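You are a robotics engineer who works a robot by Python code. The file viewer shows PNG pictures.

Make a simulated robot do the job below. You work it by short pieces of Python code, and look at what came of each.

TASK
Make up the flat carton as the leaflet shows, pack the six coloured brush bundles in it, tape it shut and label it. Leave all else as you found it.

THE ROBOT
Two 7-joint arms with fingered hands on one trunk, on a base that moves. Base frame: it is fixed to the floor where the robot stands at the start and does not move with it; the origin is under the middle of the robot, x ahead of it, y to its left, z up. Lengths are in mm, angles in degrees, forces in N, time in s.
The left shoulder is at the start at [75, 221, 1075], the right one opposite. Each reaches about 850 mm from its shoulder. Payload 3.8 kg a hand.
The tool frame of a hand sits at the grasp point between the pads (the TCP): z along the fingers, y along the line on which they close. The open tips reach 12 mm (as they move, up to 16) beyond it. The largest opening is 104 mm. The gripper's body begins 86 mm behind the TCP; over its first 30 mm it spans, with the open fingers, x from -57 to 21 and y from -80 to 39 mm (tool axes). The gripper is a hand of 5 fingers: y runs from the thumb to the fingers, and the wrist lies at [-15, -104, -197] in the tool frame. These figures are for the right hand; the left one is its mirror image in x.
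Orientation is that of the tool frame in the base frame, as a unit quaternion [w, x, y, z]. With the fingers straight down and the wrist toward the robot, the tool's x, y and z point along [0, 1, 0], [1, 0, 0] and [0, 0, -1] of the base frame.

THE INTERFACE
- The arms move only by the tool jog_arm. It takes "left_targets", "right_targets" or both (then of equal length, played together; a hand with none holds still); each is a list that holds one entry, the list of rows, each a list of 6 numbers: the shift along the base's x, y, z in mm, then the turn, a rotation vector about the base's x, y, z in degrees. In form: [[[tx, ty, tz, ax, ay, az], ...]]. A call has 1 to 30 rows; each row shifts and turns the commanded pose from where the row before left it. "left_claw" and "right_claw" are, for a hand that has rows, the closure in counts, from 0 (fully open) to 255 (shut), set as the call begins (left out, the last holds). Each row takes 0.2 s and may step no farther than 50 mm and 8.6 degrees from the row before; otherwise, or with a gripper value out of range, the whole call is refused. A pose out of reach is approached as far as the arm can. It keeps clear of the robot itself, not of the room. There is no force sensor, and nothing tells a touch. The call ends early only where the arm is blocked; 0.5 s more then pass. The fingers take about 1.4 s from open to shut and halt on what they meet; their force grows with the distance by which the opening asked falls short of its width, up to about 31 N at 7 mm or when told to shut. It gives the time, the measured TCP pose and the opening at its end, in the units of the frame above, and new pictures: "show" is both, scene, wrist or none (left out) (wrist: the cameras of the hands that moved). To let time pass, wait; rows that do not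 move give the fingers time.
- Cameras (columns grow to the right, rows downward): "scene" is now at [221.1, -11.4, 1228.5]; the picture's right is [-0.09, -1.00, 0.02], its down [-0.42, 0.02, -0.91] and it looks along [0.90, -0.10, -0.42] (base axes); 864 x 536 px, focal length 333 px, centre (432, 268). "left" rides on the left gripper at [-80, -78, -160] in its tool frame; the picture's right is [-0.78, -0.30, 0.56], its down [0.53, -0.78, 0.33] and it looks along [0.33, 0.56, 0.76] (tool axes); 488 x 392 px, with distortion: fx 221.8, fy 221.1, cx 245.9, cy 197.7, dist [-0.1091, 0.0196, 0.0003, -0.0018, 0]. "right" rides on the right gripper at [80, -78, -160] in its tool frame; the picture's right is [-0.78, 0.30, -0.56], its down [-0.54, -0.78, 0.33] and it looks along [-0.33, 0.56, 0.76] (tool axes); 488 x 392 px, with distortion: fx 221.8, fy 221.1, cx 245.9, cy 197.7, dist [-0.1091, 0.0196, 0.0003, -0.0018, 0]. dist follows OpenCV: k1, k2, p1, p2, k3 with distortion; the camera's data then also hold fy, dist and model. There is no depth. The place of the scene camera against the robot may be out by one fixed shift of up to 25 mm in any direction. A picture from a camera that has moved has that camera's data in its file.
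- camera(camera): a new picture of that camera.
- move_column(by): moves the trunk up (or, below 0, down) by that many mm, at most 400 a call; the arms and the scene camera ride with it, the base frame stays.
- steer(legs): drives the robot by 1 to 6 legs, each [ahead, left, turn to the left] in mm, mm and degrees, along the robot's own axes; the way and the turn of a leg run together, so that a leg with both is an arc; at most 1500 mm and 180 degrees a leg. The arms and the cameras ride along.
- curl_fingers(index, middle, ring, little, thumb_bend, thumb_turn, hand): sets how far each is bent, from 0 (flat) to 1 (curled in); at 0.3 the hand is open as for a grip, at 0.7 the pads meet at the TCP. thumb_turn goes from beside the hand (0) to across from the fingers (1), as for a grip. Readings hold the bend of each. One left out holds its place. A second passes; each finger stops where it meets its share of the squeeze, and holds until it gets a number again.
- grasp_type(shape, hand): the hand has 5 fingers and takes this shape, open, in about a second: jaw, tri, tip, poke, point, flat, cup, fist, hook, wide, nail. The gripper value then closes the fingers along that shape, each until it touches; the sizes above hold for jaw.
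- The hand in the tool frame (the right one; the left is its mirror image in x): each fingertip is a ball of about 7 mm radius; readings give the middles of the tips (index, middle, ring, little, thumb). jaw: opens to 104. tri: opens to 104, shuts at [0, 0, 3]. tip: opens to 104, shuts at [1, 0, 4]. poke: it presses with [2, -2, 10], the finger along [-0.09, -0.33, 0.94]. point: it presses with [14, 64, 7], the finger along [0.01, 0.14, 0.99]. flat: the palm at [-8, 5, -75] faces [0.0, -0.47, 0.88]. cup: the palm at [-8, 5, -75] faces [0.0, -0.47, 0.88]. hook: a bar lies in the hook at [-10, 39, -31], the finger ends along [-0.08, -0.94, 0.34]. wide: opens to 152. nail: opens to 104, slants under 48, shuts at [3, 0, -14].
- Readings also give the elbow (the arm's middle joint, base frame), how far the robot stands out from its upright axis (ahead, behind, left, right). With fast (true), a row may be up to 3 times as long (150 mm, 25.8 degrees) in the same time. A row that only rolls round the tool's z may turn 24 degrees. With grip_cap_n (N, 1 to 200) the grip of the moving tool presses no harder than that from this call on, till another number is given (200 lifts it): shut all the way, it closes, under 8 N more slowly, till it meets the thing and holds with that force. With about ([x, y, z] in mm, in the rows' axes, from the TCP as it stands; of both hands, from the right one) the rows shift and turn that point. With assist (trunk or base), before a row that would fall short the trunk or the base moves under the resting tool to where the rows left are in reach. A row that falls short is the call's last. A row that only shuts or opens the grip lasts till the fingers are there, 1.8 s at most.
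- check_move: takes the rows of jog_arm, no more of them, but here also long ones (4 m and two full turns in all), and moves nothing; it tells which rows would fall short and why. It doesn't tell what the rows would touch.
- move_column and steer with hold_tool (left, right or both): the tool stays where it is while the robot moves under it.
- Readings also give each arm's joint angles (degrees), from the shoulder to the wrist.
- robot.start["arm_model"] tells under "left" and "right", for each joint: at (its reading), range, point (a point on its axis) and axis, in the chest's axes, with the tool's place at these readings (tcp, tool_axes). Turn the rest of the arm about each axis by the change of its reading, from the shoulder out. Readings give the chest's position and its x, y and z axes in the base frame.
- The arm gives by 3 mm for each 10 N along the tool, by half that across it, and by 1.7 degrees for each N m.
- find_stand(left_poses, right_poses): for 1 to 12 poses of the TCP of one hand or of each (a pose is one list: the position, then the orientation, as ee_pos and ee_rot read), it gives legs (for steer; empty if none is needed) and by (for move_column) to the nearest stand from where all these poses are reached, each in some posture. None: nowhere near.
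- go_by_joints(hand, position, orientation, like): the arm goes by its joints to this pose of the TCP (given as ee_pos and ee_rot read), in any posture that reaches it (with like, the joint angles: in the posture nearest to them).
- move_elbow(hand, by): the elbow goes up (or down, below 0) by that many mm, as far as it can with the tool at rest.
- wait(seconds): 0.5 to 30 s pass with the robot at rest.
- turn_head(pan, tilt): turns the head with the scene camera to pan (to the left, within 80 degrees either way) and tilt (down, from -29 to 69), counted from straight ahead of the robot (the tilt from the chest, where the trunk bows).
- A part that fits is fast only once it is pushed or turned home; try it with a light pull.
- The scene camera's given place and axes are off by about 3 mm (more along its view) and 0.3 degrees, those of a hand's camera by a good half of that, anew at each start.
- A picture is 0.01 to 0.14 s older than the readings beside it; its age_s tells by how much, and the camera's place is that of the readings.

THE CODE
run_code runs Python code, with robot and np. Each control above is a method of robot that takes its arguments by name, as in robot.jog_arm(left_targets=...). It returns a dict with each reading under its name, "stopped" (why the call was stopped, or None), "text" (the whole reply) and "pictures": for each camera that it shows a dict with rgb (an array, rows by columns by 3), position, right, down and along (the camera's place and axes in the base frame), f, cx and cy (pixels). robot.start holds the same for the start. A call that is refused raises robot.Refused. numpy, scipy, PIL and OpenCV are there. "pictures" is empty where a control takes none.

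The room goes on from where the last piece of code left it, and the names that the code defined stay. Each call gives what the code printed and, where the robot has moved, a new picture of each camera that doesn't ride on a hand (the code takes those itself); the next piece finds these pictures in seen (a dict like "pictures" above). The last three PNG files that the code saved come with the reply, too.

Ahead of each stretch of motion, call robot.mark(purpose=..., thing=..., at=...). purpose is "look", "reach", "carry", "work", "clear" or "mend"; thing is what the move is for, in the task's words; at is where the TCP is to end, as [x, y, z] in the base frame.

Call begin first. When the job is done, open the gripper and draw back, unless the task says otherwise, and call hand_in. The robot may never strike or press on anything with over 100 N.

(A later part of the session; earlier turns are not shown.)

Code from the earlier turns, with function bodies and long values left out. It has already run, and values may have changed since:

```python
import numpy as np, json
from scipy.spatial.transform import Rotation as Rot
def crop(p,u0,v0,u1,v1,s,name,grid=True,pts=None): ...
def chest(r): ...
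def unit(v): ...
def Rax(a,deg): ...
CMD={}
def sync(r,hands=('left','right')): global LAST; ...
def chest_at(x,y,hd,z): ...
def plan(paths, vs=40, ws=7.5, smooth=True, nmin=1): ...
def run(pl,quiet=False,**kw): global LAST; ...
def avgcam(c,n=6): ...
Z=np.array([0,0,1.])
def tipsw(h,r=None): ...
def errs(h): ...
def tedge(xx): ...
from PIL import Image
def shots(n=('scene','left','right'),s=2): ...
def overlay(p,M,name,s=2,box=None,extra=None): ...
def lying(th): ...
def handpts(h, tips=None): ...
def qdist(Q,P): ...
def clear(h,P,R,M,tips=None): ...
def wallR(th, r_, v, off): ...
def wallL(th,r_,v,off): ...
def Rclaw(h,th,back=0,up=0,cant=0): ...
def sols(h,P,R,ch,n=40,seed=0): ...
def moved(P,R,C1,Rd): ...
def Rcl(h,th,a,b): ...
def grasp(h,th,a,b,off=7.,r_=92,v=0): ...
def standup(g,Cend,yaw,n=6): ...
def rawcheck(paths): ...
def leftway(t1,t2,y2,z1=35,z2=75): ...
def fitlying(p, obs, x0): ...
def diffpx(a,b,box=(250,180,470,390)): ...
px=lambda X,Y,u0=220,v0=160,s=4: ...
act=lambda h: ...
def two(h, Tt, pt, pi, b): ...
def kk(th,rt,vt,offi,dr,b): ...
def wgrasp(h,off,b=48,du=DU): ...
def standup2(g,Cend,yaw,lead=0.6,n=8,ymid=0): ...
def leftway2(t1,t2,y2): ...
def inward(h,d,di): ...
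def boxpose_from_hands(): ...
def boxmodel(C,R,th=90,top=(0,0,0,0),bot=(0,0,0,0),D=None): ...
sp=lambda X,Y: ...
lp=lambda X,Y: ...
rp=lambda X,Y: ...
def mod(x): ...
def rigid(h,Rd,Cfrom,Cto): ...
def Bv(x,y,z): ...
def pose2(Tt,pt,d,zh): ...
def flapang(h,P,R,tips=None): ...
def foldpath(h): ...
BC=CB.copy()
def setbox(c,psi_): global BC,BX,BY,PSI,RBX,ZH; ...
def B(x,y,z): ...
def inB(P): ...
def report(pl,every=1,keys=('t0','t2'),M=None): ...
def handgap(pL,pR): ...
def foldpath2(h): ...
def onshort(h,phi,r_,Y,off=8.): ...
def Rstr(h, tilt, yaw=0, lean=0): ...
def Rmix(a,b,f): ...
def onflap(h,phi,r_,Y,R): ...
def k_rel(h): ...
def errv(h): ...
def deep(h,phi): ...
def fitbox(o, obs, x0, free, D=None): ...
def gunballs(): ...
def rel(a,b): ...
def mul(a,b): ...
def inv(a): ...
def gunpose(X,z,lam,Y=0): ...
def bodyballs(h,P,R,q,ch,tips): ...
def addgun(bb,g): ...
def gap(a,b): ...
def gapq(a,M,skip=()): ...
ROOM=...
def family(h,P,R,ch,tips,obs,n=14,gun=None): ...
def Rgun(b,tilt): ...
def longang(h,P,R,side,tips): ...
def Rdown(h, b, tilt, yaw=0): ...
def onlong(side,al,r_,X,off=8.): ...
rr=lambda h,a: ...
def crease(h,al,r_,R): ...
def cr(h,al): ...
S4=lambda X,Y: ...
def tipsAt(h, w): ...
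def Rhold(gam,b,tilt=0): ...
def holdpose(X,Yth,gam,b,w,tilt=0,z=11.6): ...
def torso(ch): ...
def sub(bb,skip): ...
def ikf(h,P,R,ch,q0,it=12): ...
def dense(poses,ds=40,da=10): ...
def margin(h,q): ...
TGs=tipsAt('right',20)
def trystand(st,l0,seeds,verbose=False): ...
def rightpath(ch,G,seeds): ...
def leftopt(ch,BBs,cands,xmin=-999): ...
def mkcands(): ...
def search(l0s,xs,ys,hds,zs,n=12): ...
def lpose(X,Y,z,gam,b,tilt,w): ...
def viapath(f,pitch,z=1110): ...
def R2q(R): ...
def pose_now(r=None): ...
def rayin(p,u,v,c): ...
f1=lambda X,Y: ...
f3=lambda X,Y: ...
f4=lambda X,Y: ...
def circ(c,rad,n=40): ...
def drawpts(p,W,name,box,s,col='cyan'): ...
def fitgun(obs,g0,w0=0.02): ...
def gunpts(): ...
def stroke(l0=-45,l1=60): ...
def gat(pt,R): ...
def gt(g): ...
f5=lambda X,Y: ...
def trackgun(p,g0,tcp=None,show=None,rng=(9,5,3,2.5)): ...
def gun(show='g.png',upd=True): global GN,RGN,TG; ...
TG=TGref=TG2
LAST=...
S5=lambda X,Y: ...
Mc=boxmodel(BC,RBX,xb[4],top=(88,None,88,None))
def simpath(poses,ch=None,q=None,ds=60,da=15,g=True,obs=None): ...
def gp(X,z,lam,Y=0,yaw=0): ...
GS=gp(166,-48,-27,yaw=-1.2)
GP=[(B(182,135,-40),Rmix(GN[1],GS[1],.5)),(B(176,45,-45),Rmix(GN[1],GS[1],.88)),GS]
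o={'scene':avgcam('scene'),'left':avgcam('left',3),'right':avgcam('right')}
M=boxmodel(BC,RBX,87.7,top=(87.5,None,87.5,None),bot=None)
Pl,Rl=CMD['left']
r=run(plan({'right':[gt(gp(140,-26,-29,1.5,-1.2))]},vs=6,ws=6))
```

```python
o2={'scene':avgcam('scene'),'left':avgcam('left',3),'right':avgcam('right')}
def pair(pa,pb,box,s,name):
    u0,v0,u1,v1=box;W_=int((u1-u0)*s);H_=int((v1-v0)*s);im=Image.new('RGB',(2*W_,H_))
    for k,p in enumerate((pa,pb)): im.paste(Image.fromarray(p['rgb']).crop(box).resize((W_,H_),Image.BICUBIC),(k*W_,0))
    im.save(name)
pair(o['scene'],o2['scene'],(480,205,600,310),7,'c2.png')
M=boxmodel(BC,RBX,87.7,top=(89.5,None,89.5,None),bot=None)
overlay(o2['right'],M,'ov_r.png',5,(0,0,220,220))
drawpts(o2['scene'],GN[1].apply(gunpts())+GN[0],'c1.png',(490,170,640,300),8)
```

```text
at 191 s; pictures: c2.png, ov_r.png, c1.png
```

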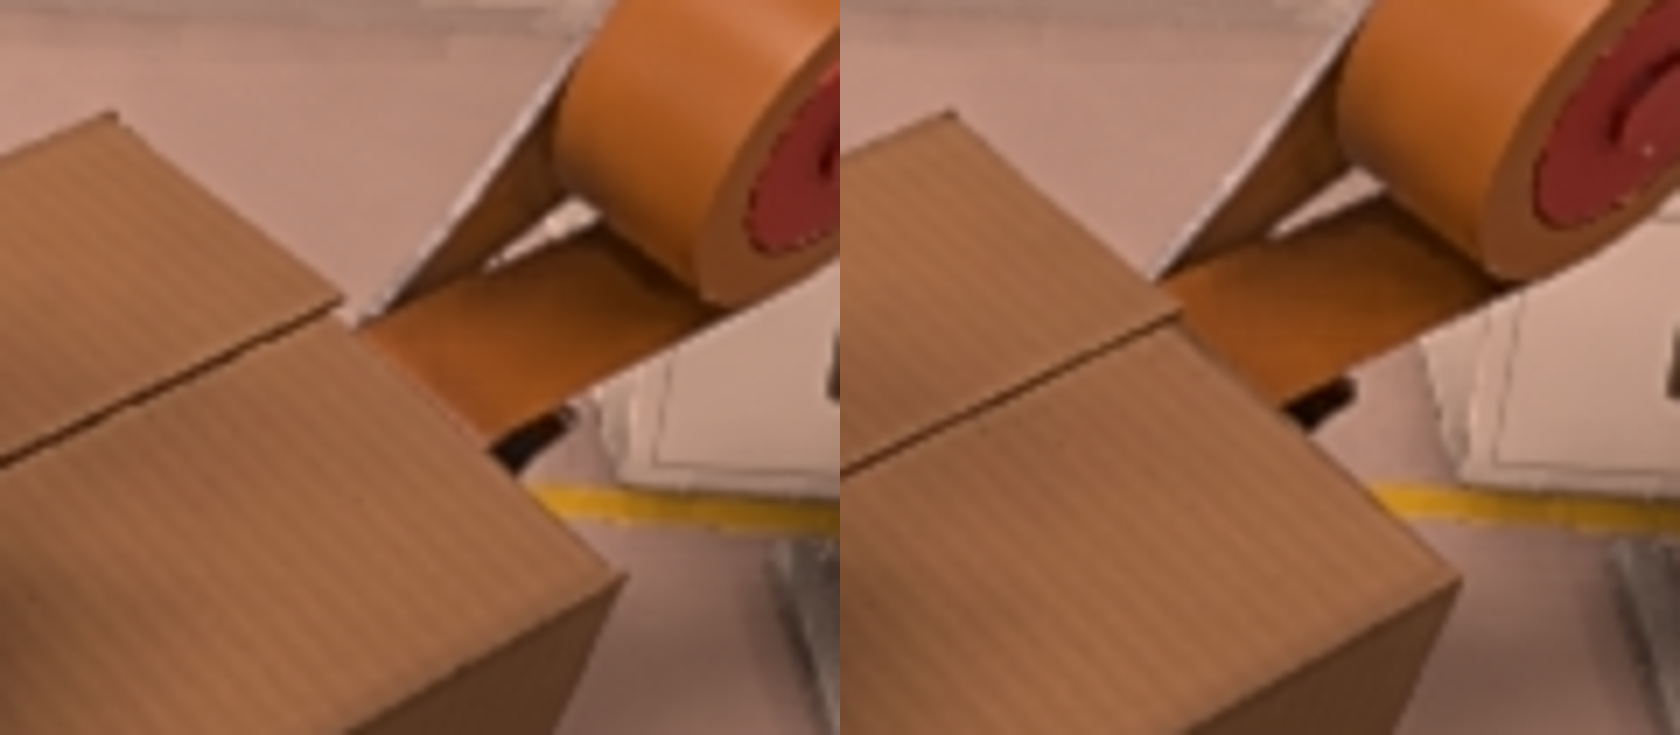

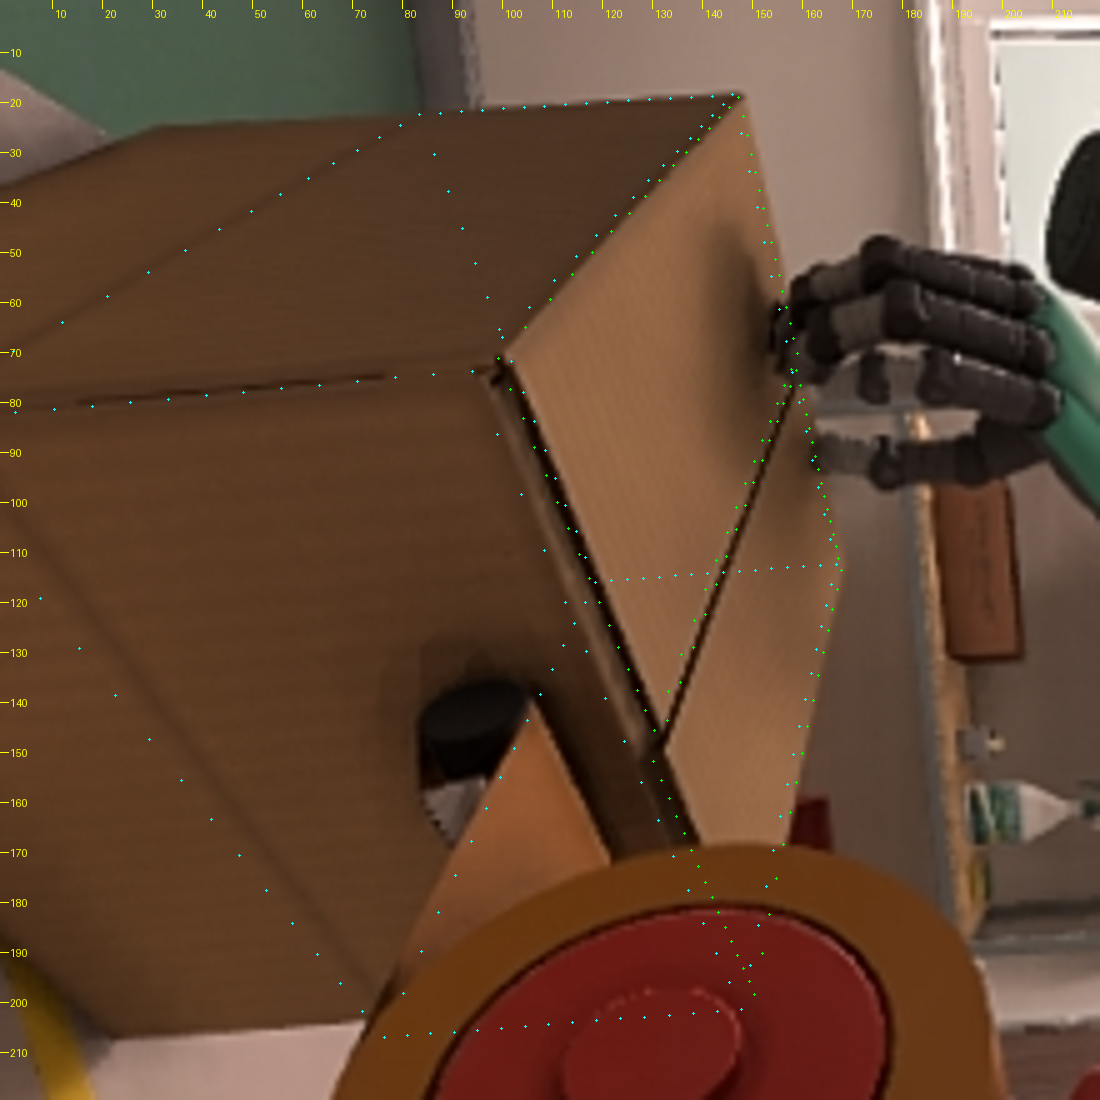

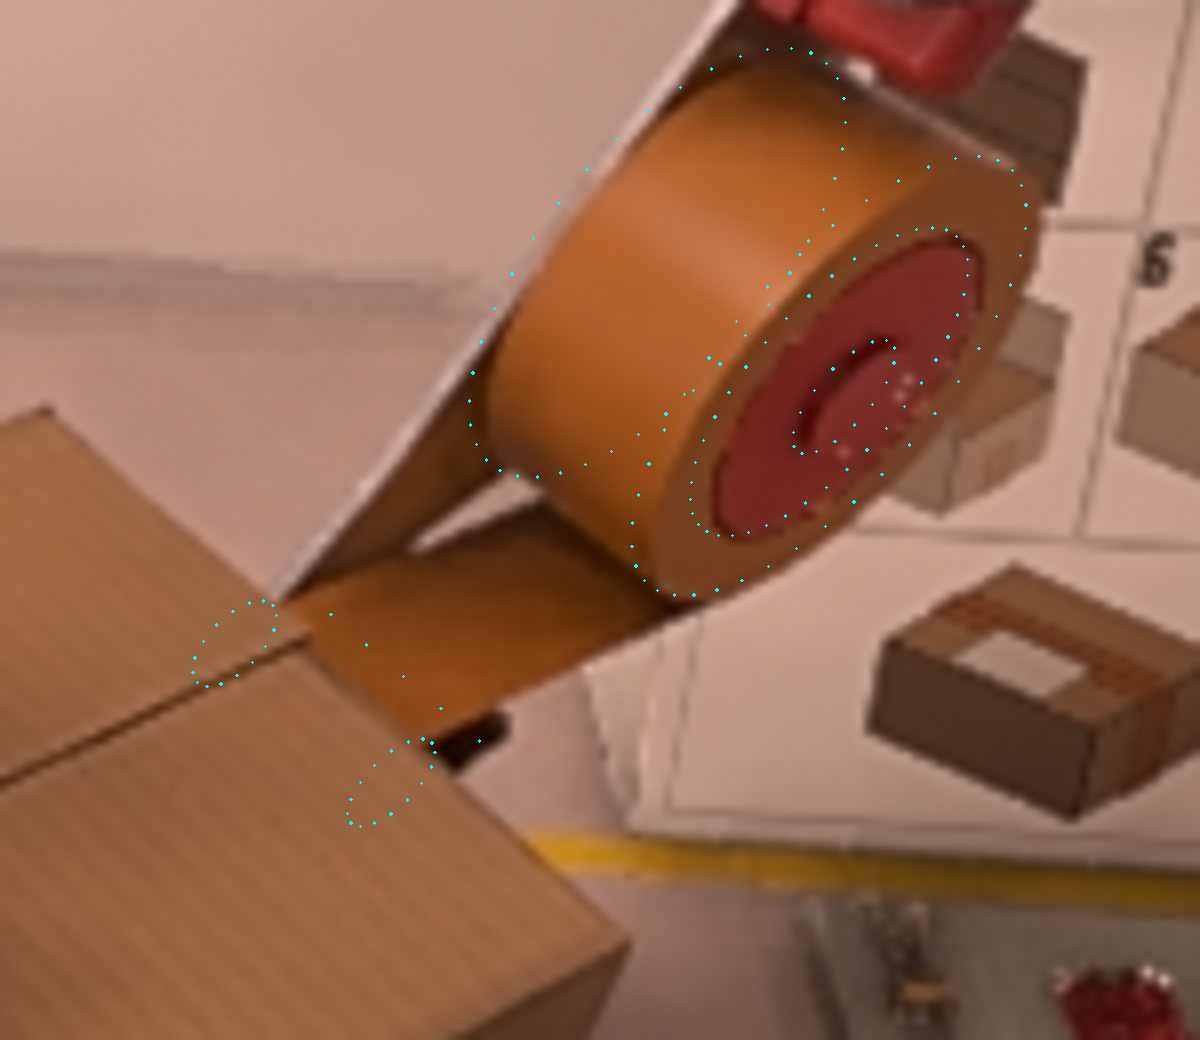

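```python
robot.mark(purpose='mend',thing='tape',at=[float(v) for v in gt(gp(133,-52,-30))[0]])
r=run(plan({'right':[gt(gp(144,-38,-30,3,-1.2)),gt(gp(143,-52,-31,3.5,-1.2)),gt(gp(133,-52,-31,3.5,-1.2))]},vs=7,ws=6))
gun('g0.png',upd=False);print(inB(tipsw('left')),r['right_fingertips']);crop(RGN,40,80,200,200,7,'c1.png')
o3=avgcam('scene');pair(o2['scene'],o3,(480,205,600,310),7,'c2.png')
```

```text
t 193.8 stopped: None
  left [ 758.3  -67.9 1036.1] err [ 0.1 -0.7  4.2] [ 0.2 -0.1 -0.1] w 42.3 bend [0.55, 0.53, 0.53, 0.53, 0.55, 1.0] q [ 62  32 -61  93 -80  92 101] elb [ 458. -239. 1181.]
  right [1044.7  138.2 1116. ] err [-1.3 -0.   3.2] [ 0.3 -0.2  0.1] w 12.1 bend [0.65, 0.66, 0.67, 0.7, 0.62, 1.0] q [  52   32  -12   45  113  -99 -134] elb [1182. -207. 1160.]
gun med 0.49 TG [189.2 -23.9  -3.2] drot [0.4 0.9 3.5] vs ref [-0.7  5.4  4.2]
 roller in B [134.9   4.7 -46.8] lean -34.2 axis dX -1.9 dZ -0.6 deg
[[-90.1 -27.2  12.3]
 [-74.1 -24.1  12.2]
 [-57.2 -22.   17.9]
 [-43.3 -20.6  30.2]
 [-98.2  26.7  13.9]] [[7.3, 13.2, 3.5], [-10.2, 12.7, 3.0], [-27.3, 10.8, 1.1], [-41.2, 11.6, -11.9], [0.2, -17.2, 3.2]]
at 194 s; pictures: scene, g0.png, c1.png, c2.png
```

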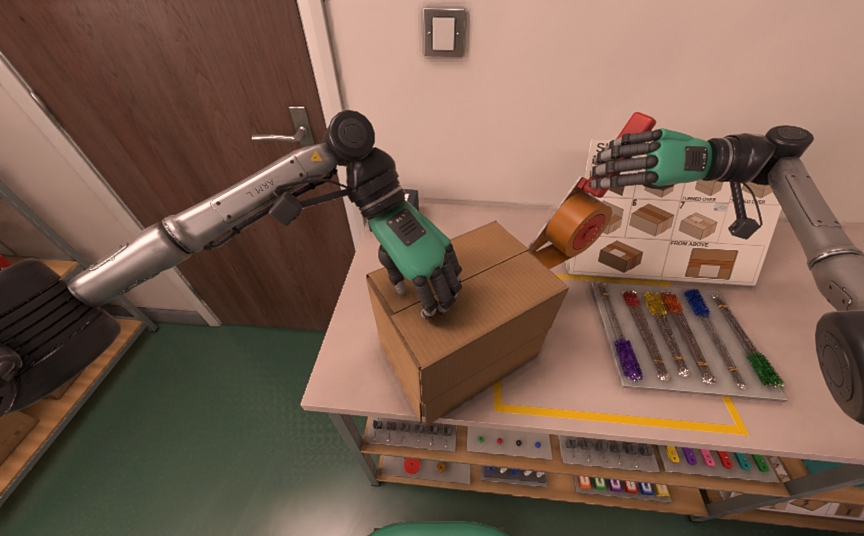

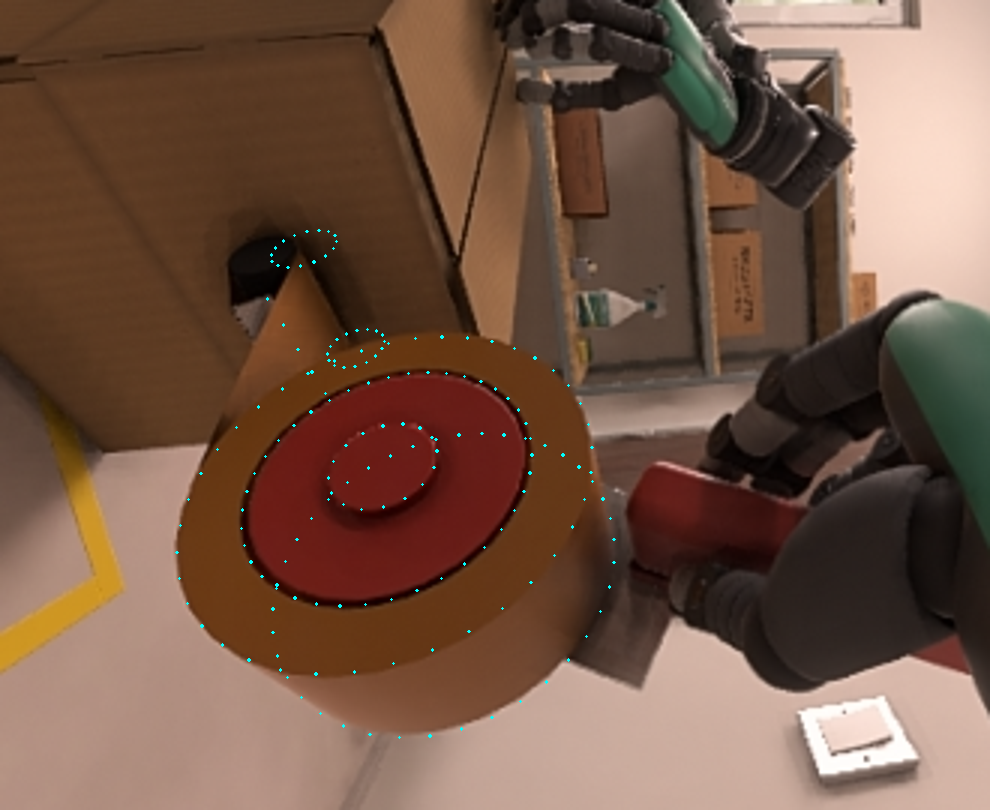

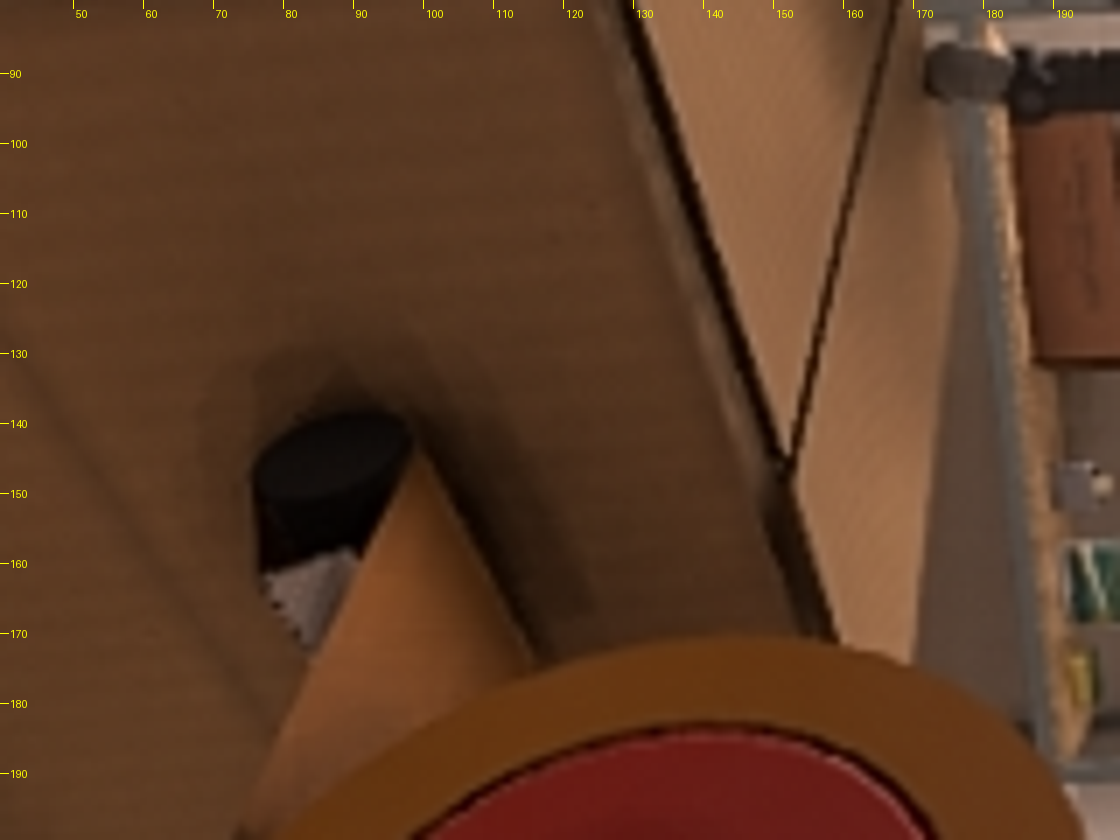

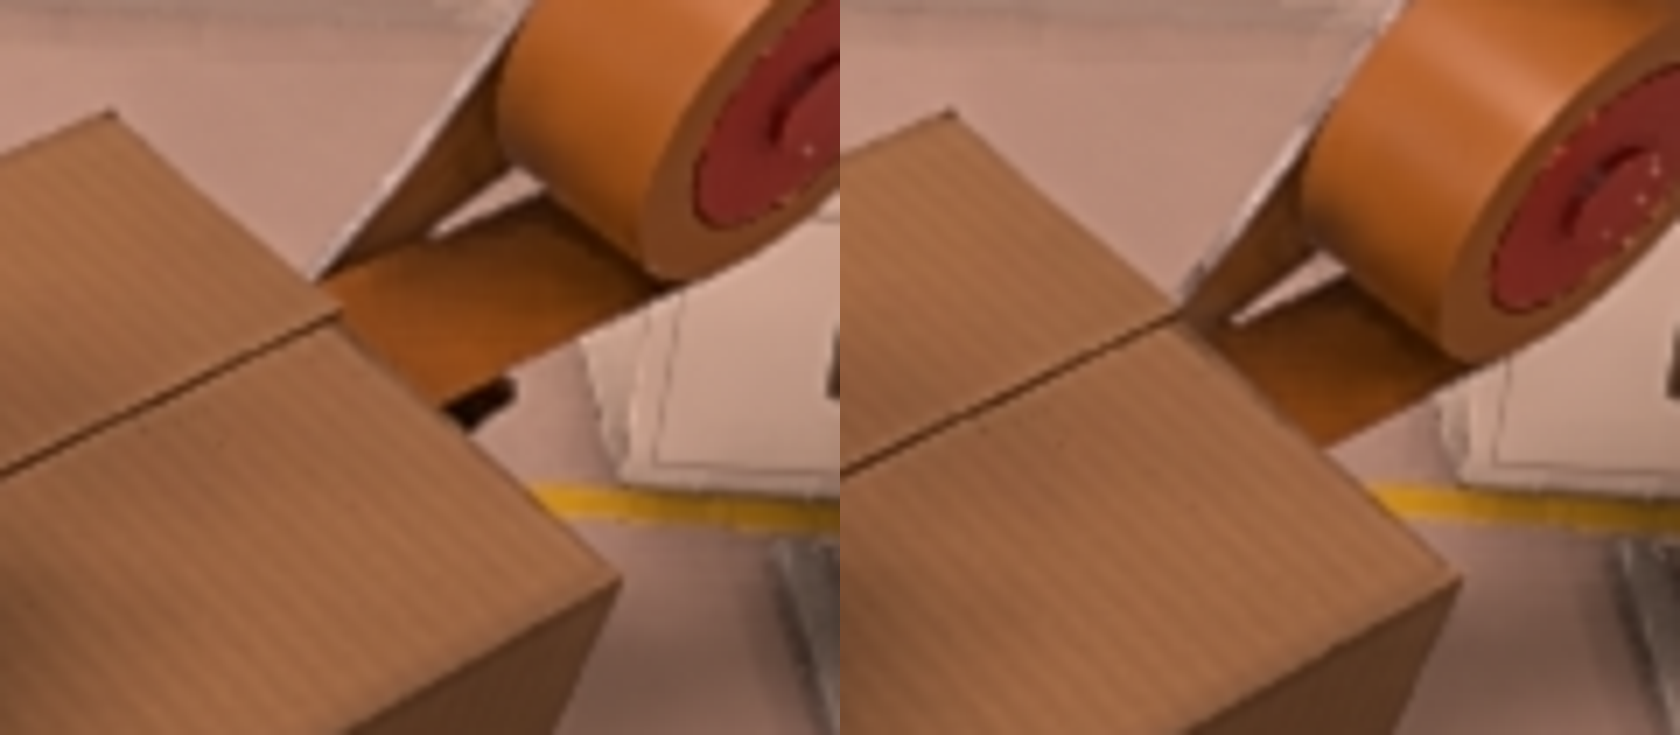

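```python
def gun(show='g.png',upd=False,init=None):
    global TG,GN,RGN,TGm
    RGN=avgcam('right',4);a=act('right');best=None
    for d in ((0,0,0),(0,0,3),(0,0,-3),(0,3,0),(0,-3,0)):
        g0=mul(a,inv(TGm));Rd=Rot.from_rotvec(g0[1].apply(np.radians(d)));g0=(a[0]+Rd.apply(g0[0]-a[0]),Rd*g0[1])
        g,med=trackgun(RGN,g0,a[0],None,(6,4,2.5));e=np.linalg.norm(rel(g,a)[0]-[191,-35.5,0]);sc=med+.03*e
        if best is None or sc<best[0]: best=(sc,g,med)
    _,GN,med=best;t=rel(GN,a);TGm=t
    if show: drawpts(RGN,GN[1].apply(gunpts())+GN[0],show,(0,60,330,330),3)
    print('gun med %.2f'%med,'TG',t[0],'drot vs TG',np.degrees((t[1]*TG[1].inv()).as_rotvec()))
    h_=GN[1].apply([1,0,0]);z_=GN[1].apply([0,0,1])
    print(' roller in B',inB(GN[0])[0],'cmd',inB(mul(CMD['right'],inv(TG))[0])[0],'lean %.1f'%np.degrees(np.arctan2(-h_@BX,h_[2])),'axis dX %.1f dZ %.1f deg'%(np.degrees(np.arcsin(z_@BX)),np.degrees(np.arcsin(z_[2]))))
    if upd: TG=t
TGm=TG;gun(None)
robot.mark(purpose='work',thing='tape',at=[float(v) for v in gt(gp(130,-20,-30))[0]])
r=run(plan({'right':[gt(gp(130,-50,-31,3.5,-1.2)),gt(gp(130,-18,-30,3.5,-1.2))]},vs=6,ws=6))
gun();print(inB(tipsw('left')),r['right_fingertips']);crop(RGN,40,80,200,200,7,'c1.png')
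```

```text
gun med 0.28 TG [194.4 -34.4  -1.4] drot vs TG [-0.8 -0.3 -3. ]
 roller in B [140.3   1.8 -59.9] cmd [133.    3.5 -52. ] lean -27.7 axis dX -0.2 dZ -0.2 deg
t 195.7 stopped: None
  left [ 758.3  -67.9 1036.1] err [ 0.1 -0.7  4.2] [ 0.2 -0.1 -0.1] w 42.3 bend [0.55, 0.53, 0.53, 0.53, 0.55, 1.0] q [ 62  32 -61  93 -80  92 101] elb [ 458. -239. 1181.]
  right [1041.2  134.8 1149.5] err [-0.3 -0.2  0.5] [ 0.4 -0.5 -0. ] w 11.5 bend [0.66, 0.66, 0.67, 0.69, 0.63, 1.0] q [  52   34  -11   53  113  -98 -128] elb [1190. -214. 1163.]
gun med 0.28 TG [192.5 -35.4  -0.3] drot vs TG [ 1.4  0.7 -3.4]
 roller in B [140.3   6.8 -27.8] cmd [130.    3.5 -18. ] lean -25.9 axis dX -2.8 dZ 0.0 deg
[[-90.3 -27.9  11.7]
 [-74.1 -24.1  12.2]
 [-57.2 -22.   17.9]
 [-43.3 -20.6  30.2]
 [-98.2  26.7  13.9]] [[0.7, 13.2, 3.2], [-10.8, 13.0, 3.8], [-27.3, 10.8, 1.1], [-42.5, 11.2, -12.9], [0.3, -17.3, 3.4]]
at 196 s; pictures: scene, g.png, c1.png
```

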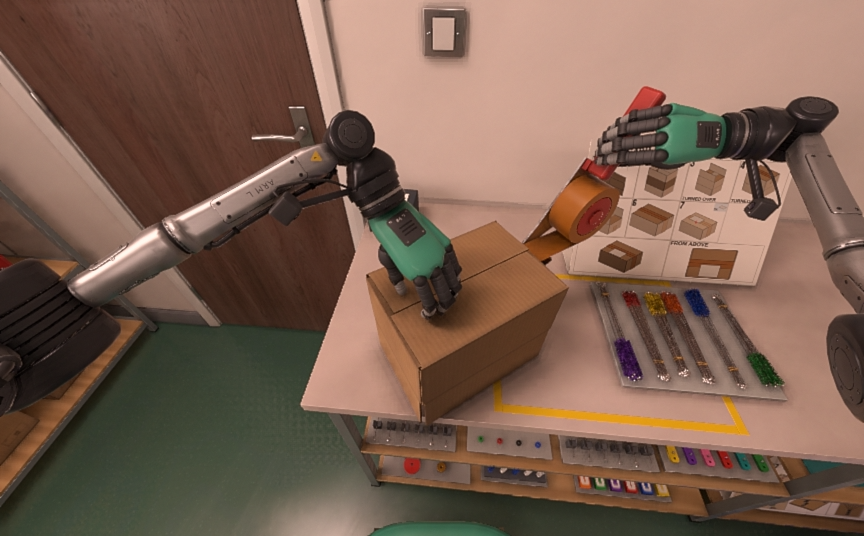

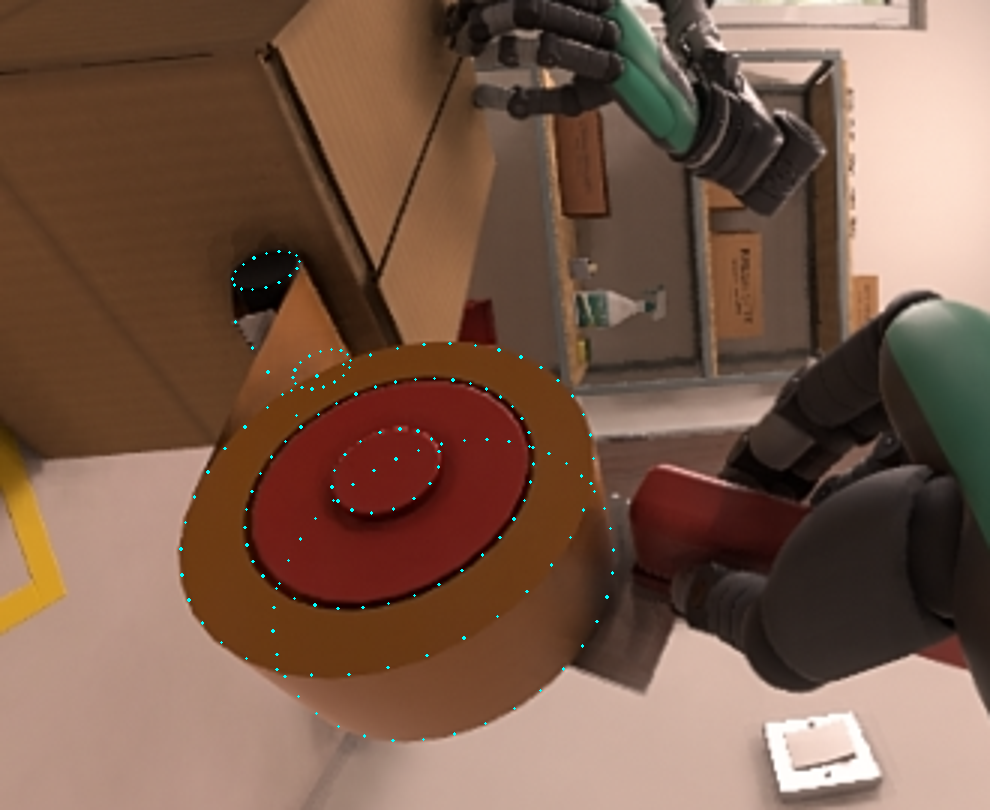

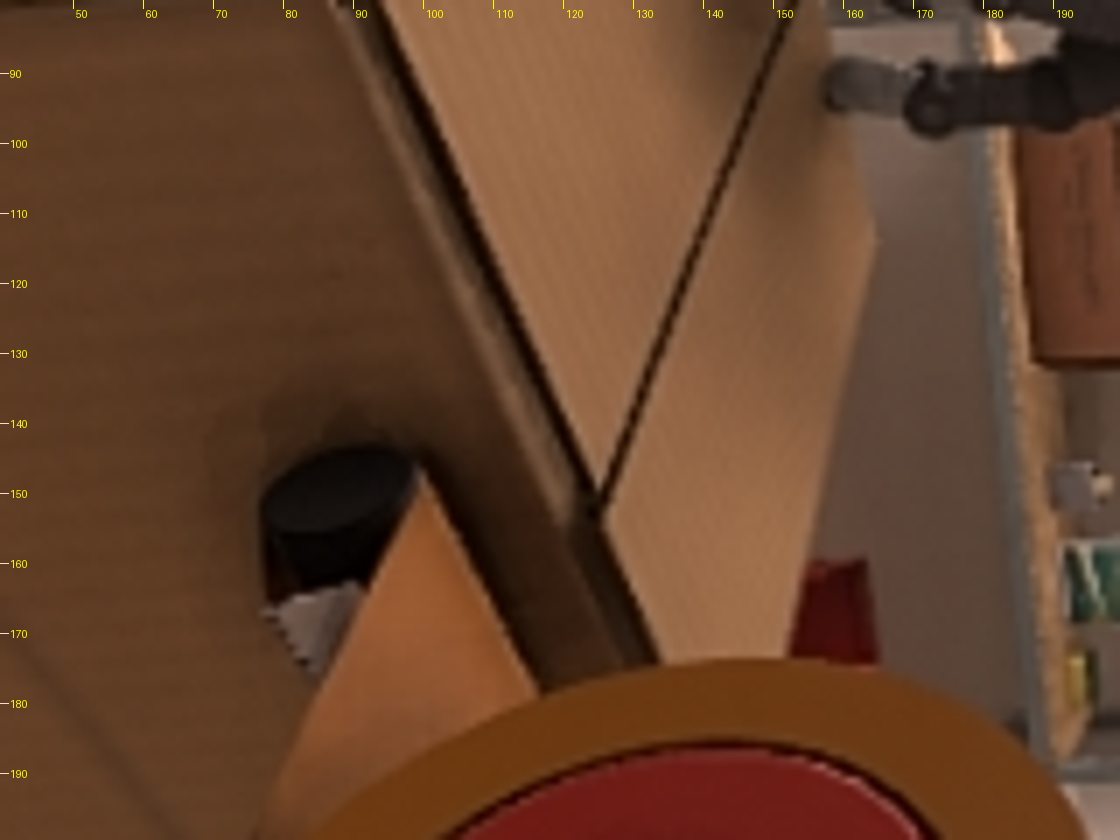

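```python
for lam in(-36,-42,-48,-54,-60):
    print(lam,rawcheck({'right':[gt(gp(133,-42,(lam-30)/2,2,-1.2)),gt(gp(130,-45,lam,2,-1.2)),gt(gp(122,-45,lam,2,-1.2))]})[:200])
print(LAST['trunk travel left (down, up)'])
for lam in(-50,-65):
  for st in[(828,-459,94,1300),(828,-459,94,1220),(828,-459,94,1150),(880,-440,94,1220),(900,-430,100,1200),(930,-430,100,1180)]:
    q,e=ikf('right',*gt(gp(130,-45,lam)),chest_at(*st),LAST['right_joint angles'],60);ql,el=ikf('left',*act('left'),chest_at(*st),LAST['left_joint angles'],60);print(lam,st,q.round(),round(e,1),ql.round(),round(el,1))
```

```text
-36 every row is in reach

-42 right hand would fall short: row 2 (row 2: the arm is stretched; short by 10.0 mm and 3.0 degrees; the last pose is in reach with the trunk moved by -150.0 mm; with assist the robot looks for a place 
-48 right hand would fall short: row 2, 3 (row 2: the arm is stretched; short by 30.0 mm and 8.0 degrees; the last pose is in reach with the trunk moved by -50.0 mm; with assist the robot looks for a plac
-54 right hand would fall short: row 1, 2, 3 (row 1: the arm is stretched; short by 12.0 mm and 2.0 degrees; the last pose is in reach with the trunk moved by -200.0 mm; with assist the robot looks for a 
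-60 right hand would fall short: row 1, 2, 3 (row 1: the arm is stretched; short by 24.0 mm and 5.0 degrees; the last pose is in reach with the trunk moved by -250.0 mm; with assist the robot looks for a 
[-368.0, 88.0]
-50 (828, -459, 94, 1300) [  54.   26.    8.   26.  103. -106. -134.] 31.3 [ 61.  32. -61.  95. -80.  91. 102.] 0.1
-50 (828, -459, 94, 1220) [  69.   30.  -10.   20.  119. -111. -130.] 0.1 [ 70.  33. -56. 101. -74.  97. 111.] 0.0
-50 (828, -459, 94, 1150) [  63.   34.   -3.   47.  126. -103. -112.] 0.1 [ 80.  31. -51. 103. -69. 102. 120.] 0.0
-50 (880, -440, 94, 1220) [  50.   30.   -5.   51.  124.  -98. -119.] 0.0 [ 67.  43. -53. 108. -71.  98. 109.] 0.0
-50 (900, -430, 100, 1200) [  37.   36.    4.   70.  129.  -91. -112.] 0.0 [ 71.  38. -53. 105. -69. 102. 108.] 0.0
-50 (930, -430, 100, 1180) [  38.   35.    3.   77.  128.  -87. -108.] 0.0 [ 73.  41. -50. 106. -66. 105. 107.] 0.0
-65 (828, -459, 94, 1300) [  47.   20.   31.   27.   91. -105. -131.] 65.3 [ 61.  32. -61.  95. -80.  91. 102.] 0.1
-65 (828, -459, 94, 1220) [  58.   25.   16.   24.  108. -109. -122.] 28.6 [ 70.  33. -56. 101. -74.  97. 111.] 0.0
-65 (828, -459, 94, 1150) [  72.   30.   -5.   17.  127. -111. -119.] 0.2 [ 80.  31. -51. 103. -69. 102. 120.] 0.0
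-65 (880, -440, 94, 1220) [  65.   25.   -7.   11.  125. -111. -130.] 1.0 [ 67.  43. -53. 108. -71.  98. 109.] 0.0
-65 (900, -430, 100, 1200) [  39.   32.    5.   54.  134.  -97. -114.] 0.1 [ 71.  38. -53. 105. -69. 102. 108.] 0.0
-65 (930, -430, 100, 1180) [  37.   30.    5.   64.  134.  -91. -111.] 0.1 [ 73.  41. -50. 106. -66. 105. 107.] 0.0
at 196 s; pictures: scene
```

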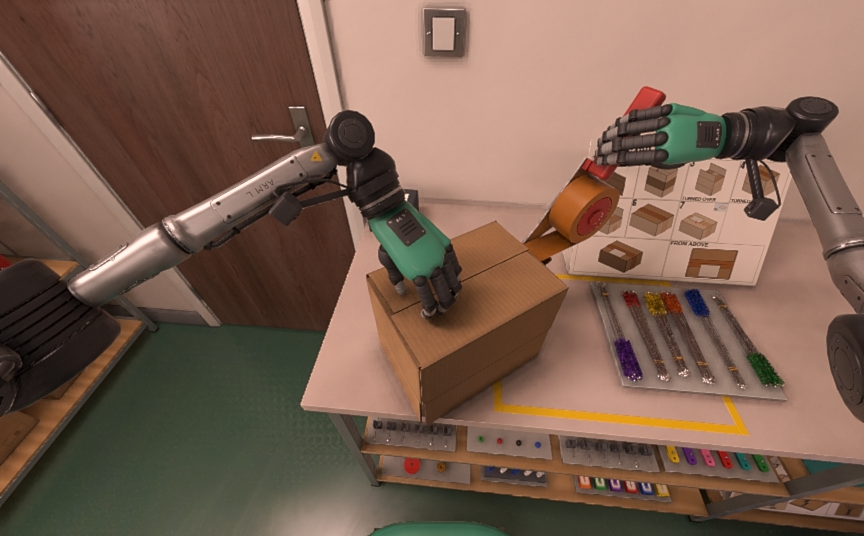

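```python
robot.mark(purpose='mend',thing='tape',at=[float(v) for v in gt(gp(121,-42,-36))[0]])
r=run(plan({'right':[gt(gp(132,-43,-36,0,-.5)),gt(gp(121,-42,-36,0,-.5))]},vs=7,ws=6))
gun('g0.png');print(r['right_fingertips']);RGa=RGN
r=run(plan({'right':[gt(gp(121,-22,-36,0,-.5))]},vs=5,ws=6))
gun();print(inB(tipsw('left')),r['right_fingertips']);pair(RGa,RGN,(50,110,160,200),7,'c1.png')
```

```text
t 197.8 stopped: None
  left [ 758.3  -67.8 1036.1] err [ 0.1 -0.6  4.2] [ 0.2 -0.1 -0.1] w 42.4 bend [0.55, 0.53, 0.53, 0.53, 0.55, 1.0] q [ 62  32 -61  93 -80  92 101] elb [ 458. -239. 1181.]
  right [1046.7  138.2 1111.4] err [-0.6  1.5  0.4] [ 0.4 -0.7 -0.4] w 12.0 bend [0.66, 0.66, 0.66, 0.68, 0.62, 1.0] q [  54   31  -10   40  114 -102 -134] elb [1176. -203. 1166.]
gun med 0.30 TG [192.8 -34.4  -1.2] drot vs TG [ 1.1  1.2 -6.6]
 roller in B [140.2   5.9 -61.1] cmd [121.   0. -42.] lean -28.6 axis dX -2.5 dZ -0.3 deg
[[5.0, 13.3, 4.6], [-10.4, 12.8, 4.0], [-28.0, 12.1, 1.8], [-42.0, 12.4, -12.1], [0.3, -17.3, 3.4]]
t 199.0 stopped: None
  left [ 758.3  -67.8 1036. ] err [ 0.1 -0.6  4.1] [ 0.2 -0.1 -0.1] w 42.4 bend [0.55, 0.53, 0.53, 0.53, 0.55, 1.0] q [ 62  32 -61  93 -80  92 101] elb [ 458. -239. 1181.]
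  right [1046.5  136.5 1131.8] err [-0.8 -0.2  0.8] [ 0.3 -0.6 -0.3] w 12.1 bend [0.66, 0.66, 0.66, 0.67, 0.62, 1.0] q [  54   31  -10   43  114 -101 -130] elb [1179. -204. 1168.]
gun med 0.27 TG [191.4 -33.3  -1. ] drot vs TG [ 0.3  0.3 -6.9]
 roller in B [141.    1.4 -40.3] cmd [121.   0. -22.] lean -28.5 axis dX -1.3 dZ 0.1 deg
[[-90.3 -27.9  11.6]
 [-74.  -24.   12.1]
 [-57.2 -21.9  17.8]
 [-43.2 -20.5  30.1]
 [-98.2  26.7  13.8]] [[5.9, 12.8, 2.8], [-10.4, 12.8, 4.0], [-28.0, 12.1, 1.8], [-42.6, 13.1, -12.6], [0.3, -17.3, 3.4]]
at 199 s; pictures: scene, g0.png, g.png, c1.png
```

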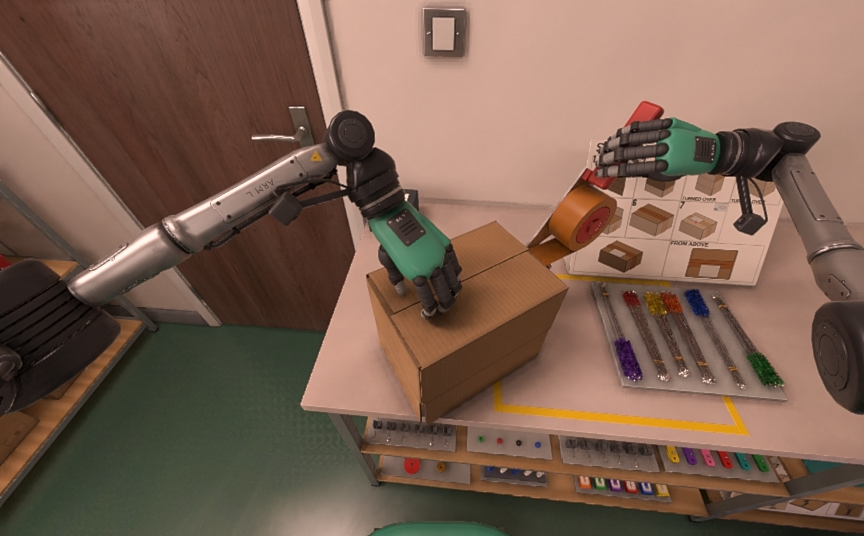

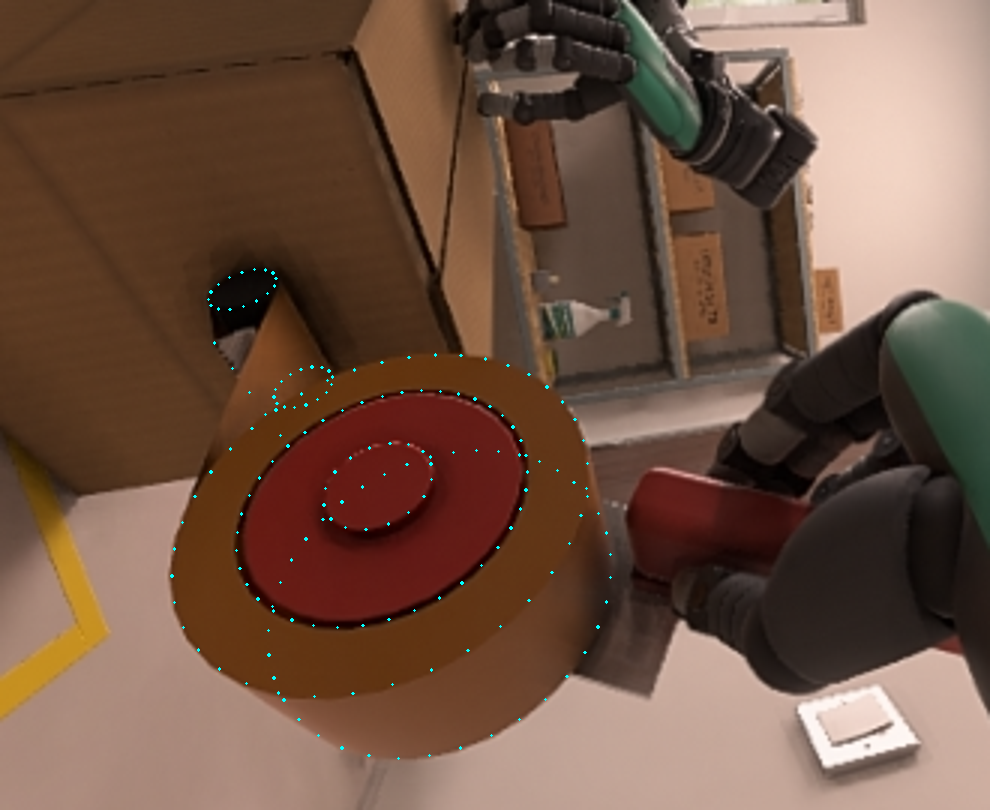

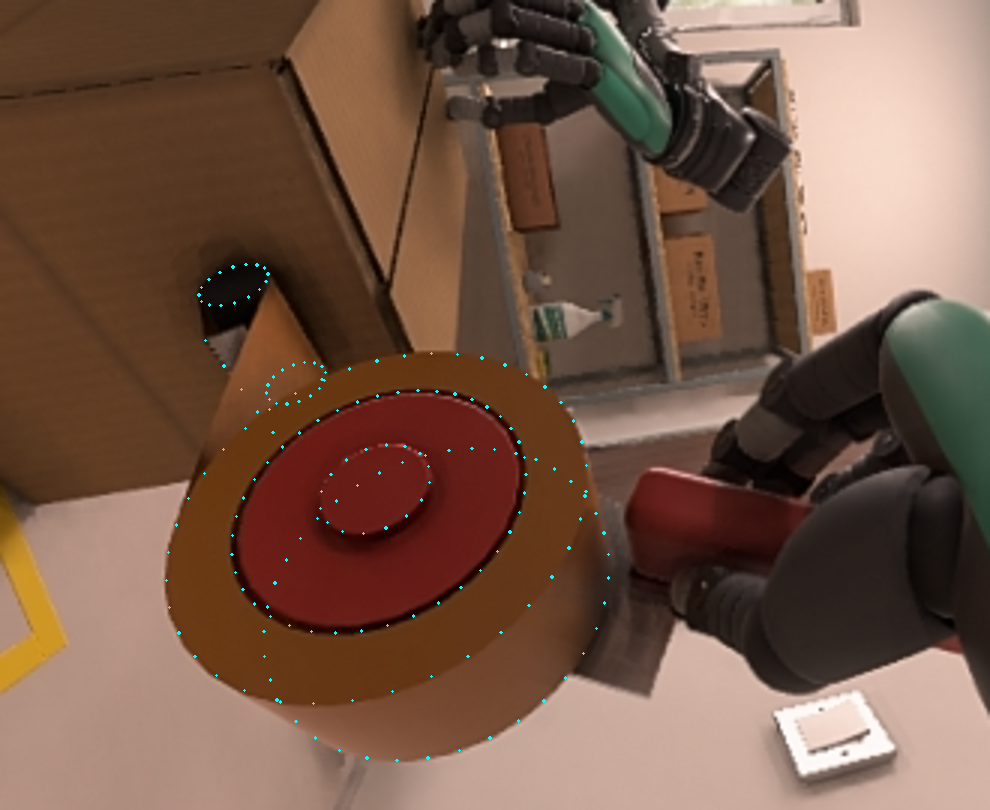

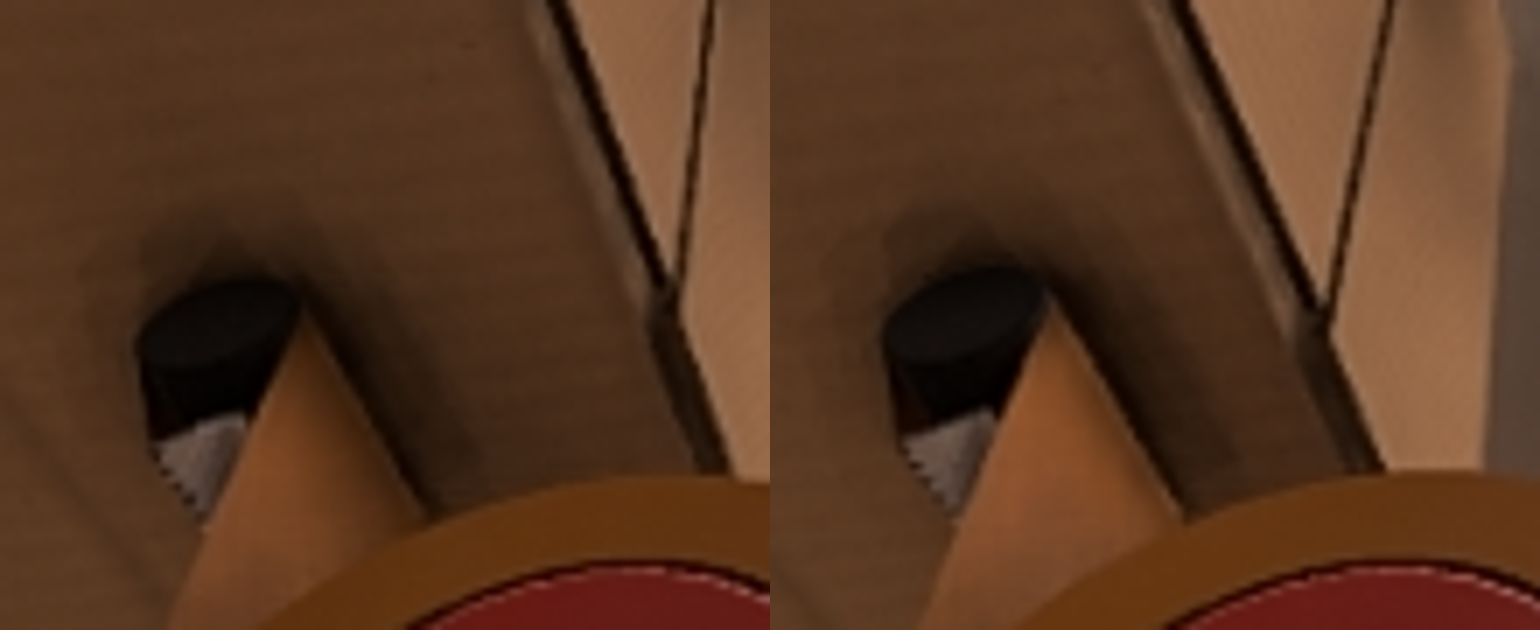

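```python
ZT=817.
NP=unit([0,-.47,.88]);UP=unit([0,.88,.47]);PALM=np.array([-8,5,-75.])
def TGpow(pol,face,xg=236,diag=0,u=0):
    # pol +1: index toward the roller; face: palm normal in the gun frame
    n=np.array(face,float);xt=np.array([-pol,0,0.]);ut=np.cross(n,xt)
    R=Rot.from_matrix(np.stack([xt,ut,n],1)@np.stack([[1,0,0],UP,NP],1).T);R=Rax(n,diag)*R
    half=11 if abs(n[1])>.5 else 15
    return np.array([xg,-36,0])-R.apply(PALM+[-6,0,0]+NP*half+UP*u),R
FIST=np.array([[8,-8,-48],[-10,-8,-48],[-28,-8,-50],[-44,-8,-55],[30,-30,-60.]])
OPT={'idx,front':TGpow(1,[0,-1,0]),'idx,top':TGpow(1,[0,0,-1]),'lit,rear':TGpow(-1,[0,1,0])}
for k,t in OPT.items(): print(k,'wrist in gun',(t[1].apply([-15,-104,-197])+t[0]).round(),'cam',(t[1].apply([80,-78,-160])+t[0]).round(),t[1].as_matrix().round(2).tolist())
def edgegun(xh,yaw,over=172):
    R=Rax(Z,-90+yaw);p=np.array([xh,tedge(xh),846.]);return p-R.apply([over,-36,0]),R
ch=chest(LAST);bL=bodyballs('left',*act('left'),LAST['left_joint angles'],ch,None)
def fam(P,R,ch,tips,g,n=10):
    out=[]
    for s_ in sols('right',P,R,ch,n):
        bb=bodyballs('right',P,R,s_[:7],ch,tips);out.append((s_[:7].round().astype(int).tolist(),gapq(bb,{**Mc,**ROOM})[0],gap(sub(bb,['upper']),torso(ch))[0]))
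    return out
for yaw in(0,20):
    g=edgegun(1075,yaw);print('yaw',yaw,g[0].round(),gapq(addgun((np.zeros((0,3)),np.zeros(0),[]),g),{**Mc,**ROOM}))
    f_=fam(*mul(g,TG),ch,TGs,g);print(' pinch',f_[::2])
    for k,t in OPT.items(): print(' ',k,fam(*mul(g,t),ch,FIST,g)[::3])
```

```text
idx,front wrist in gun [237.  31. 154.] cam [142.  11. 113.] [[-1.0, 0.0, 0.0], [0.0, 0.47, -0.88], [-0.0, -0.88, -0.47]]
idx,top wrist in gun [ 237. -190.   71.] cam [ 142. -149.   51.] [[-1.0, 0.0, 0.0], [0.0, 0.88, 0.47], [0.0, 0.47, -0.88]]
lit,rear wrist in gun [ 235. -103.  154.] cam [330. -83. 113.] [[1.0, 0.0, 0.0], [0.0, -0.47, 0.88], [0.0, -0.88, -0.47]]
yaw 0 [1111.   11.  846.] (9, 'roller', 'tray')
 pinch [([-45, -2, -13, 125, -65, -63, 129], 91, -20), ([-48, -21, -5, 125, -72, -46, 121], 91, -74), ([1, 53, -67, 125, -26, -107, 170], 91, 48), ([37, 54, -106, 125, -6, -112, -170], 91, 48)]
  idx,front [([-17, -21, 33, 117, 14, -104, 59], 85, -69), ([-33, 24, 8, 117, -131, 81, -85], 85, 135), ([-5, 77, -47, 117, -108, 37, -57], 85, 204), ([28, 80, -83, 117, 74, -31, 126], 85, 204)]
  idx,top [([-18, 8, -25, 98, -59, -111, 115], 46, 17), ([-25, -21, -2, 98, -86, -86, 107], 46, -83), ([63, 28, -131, 98, 57, -112, -170], 46, 120)]
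  lit,rear [([-27, 12, -10, 119, -18, -98, -73], 115, 54), ([-28, -21, 6, 119, -40, -83, -99], 115, -73), ([46, 60, -101, 120, -144, 87, 170], 115, 93)]
yaw 20 [1050.   13.  846.] (39, 'blade', 'b1')
 pinch [([-53, -6, -1, 129, -52, -34, 108], 80, -1), ([-52, -21, 5, 129, -44, -24, 88], 80, -42), ([8, 67, -80, 129, -31, -91, 170], 80, 60), ([60, 59, -136, 128, -16, -99, -170], 80, 60)]
  idx,front [([-8, -21, 38, 113, 4, -113, 35], 82, -64), ([-29, 32, 5, 113, -125, 86, -101], 82, 168), ([17, 79, -67, 113, 86, -43, 96], 82, 225)]
  idx,top [([-27, 14, -24, 106, -63, -93, 109], 77, 23), ([-34, -17, -3, 106, -87, -66, 101], 77, -60)]
  lit,rear [([-33, -5, 2, 122, -27, -80, -108], 106, -1), ([-28, 31, -15, 122, -7, -90, -77], 106, 107), ([12, 64, -66, 122, -162, 86, 141], 106, 129)]
at 199 s; pictures: none, as the robot has not moved
```

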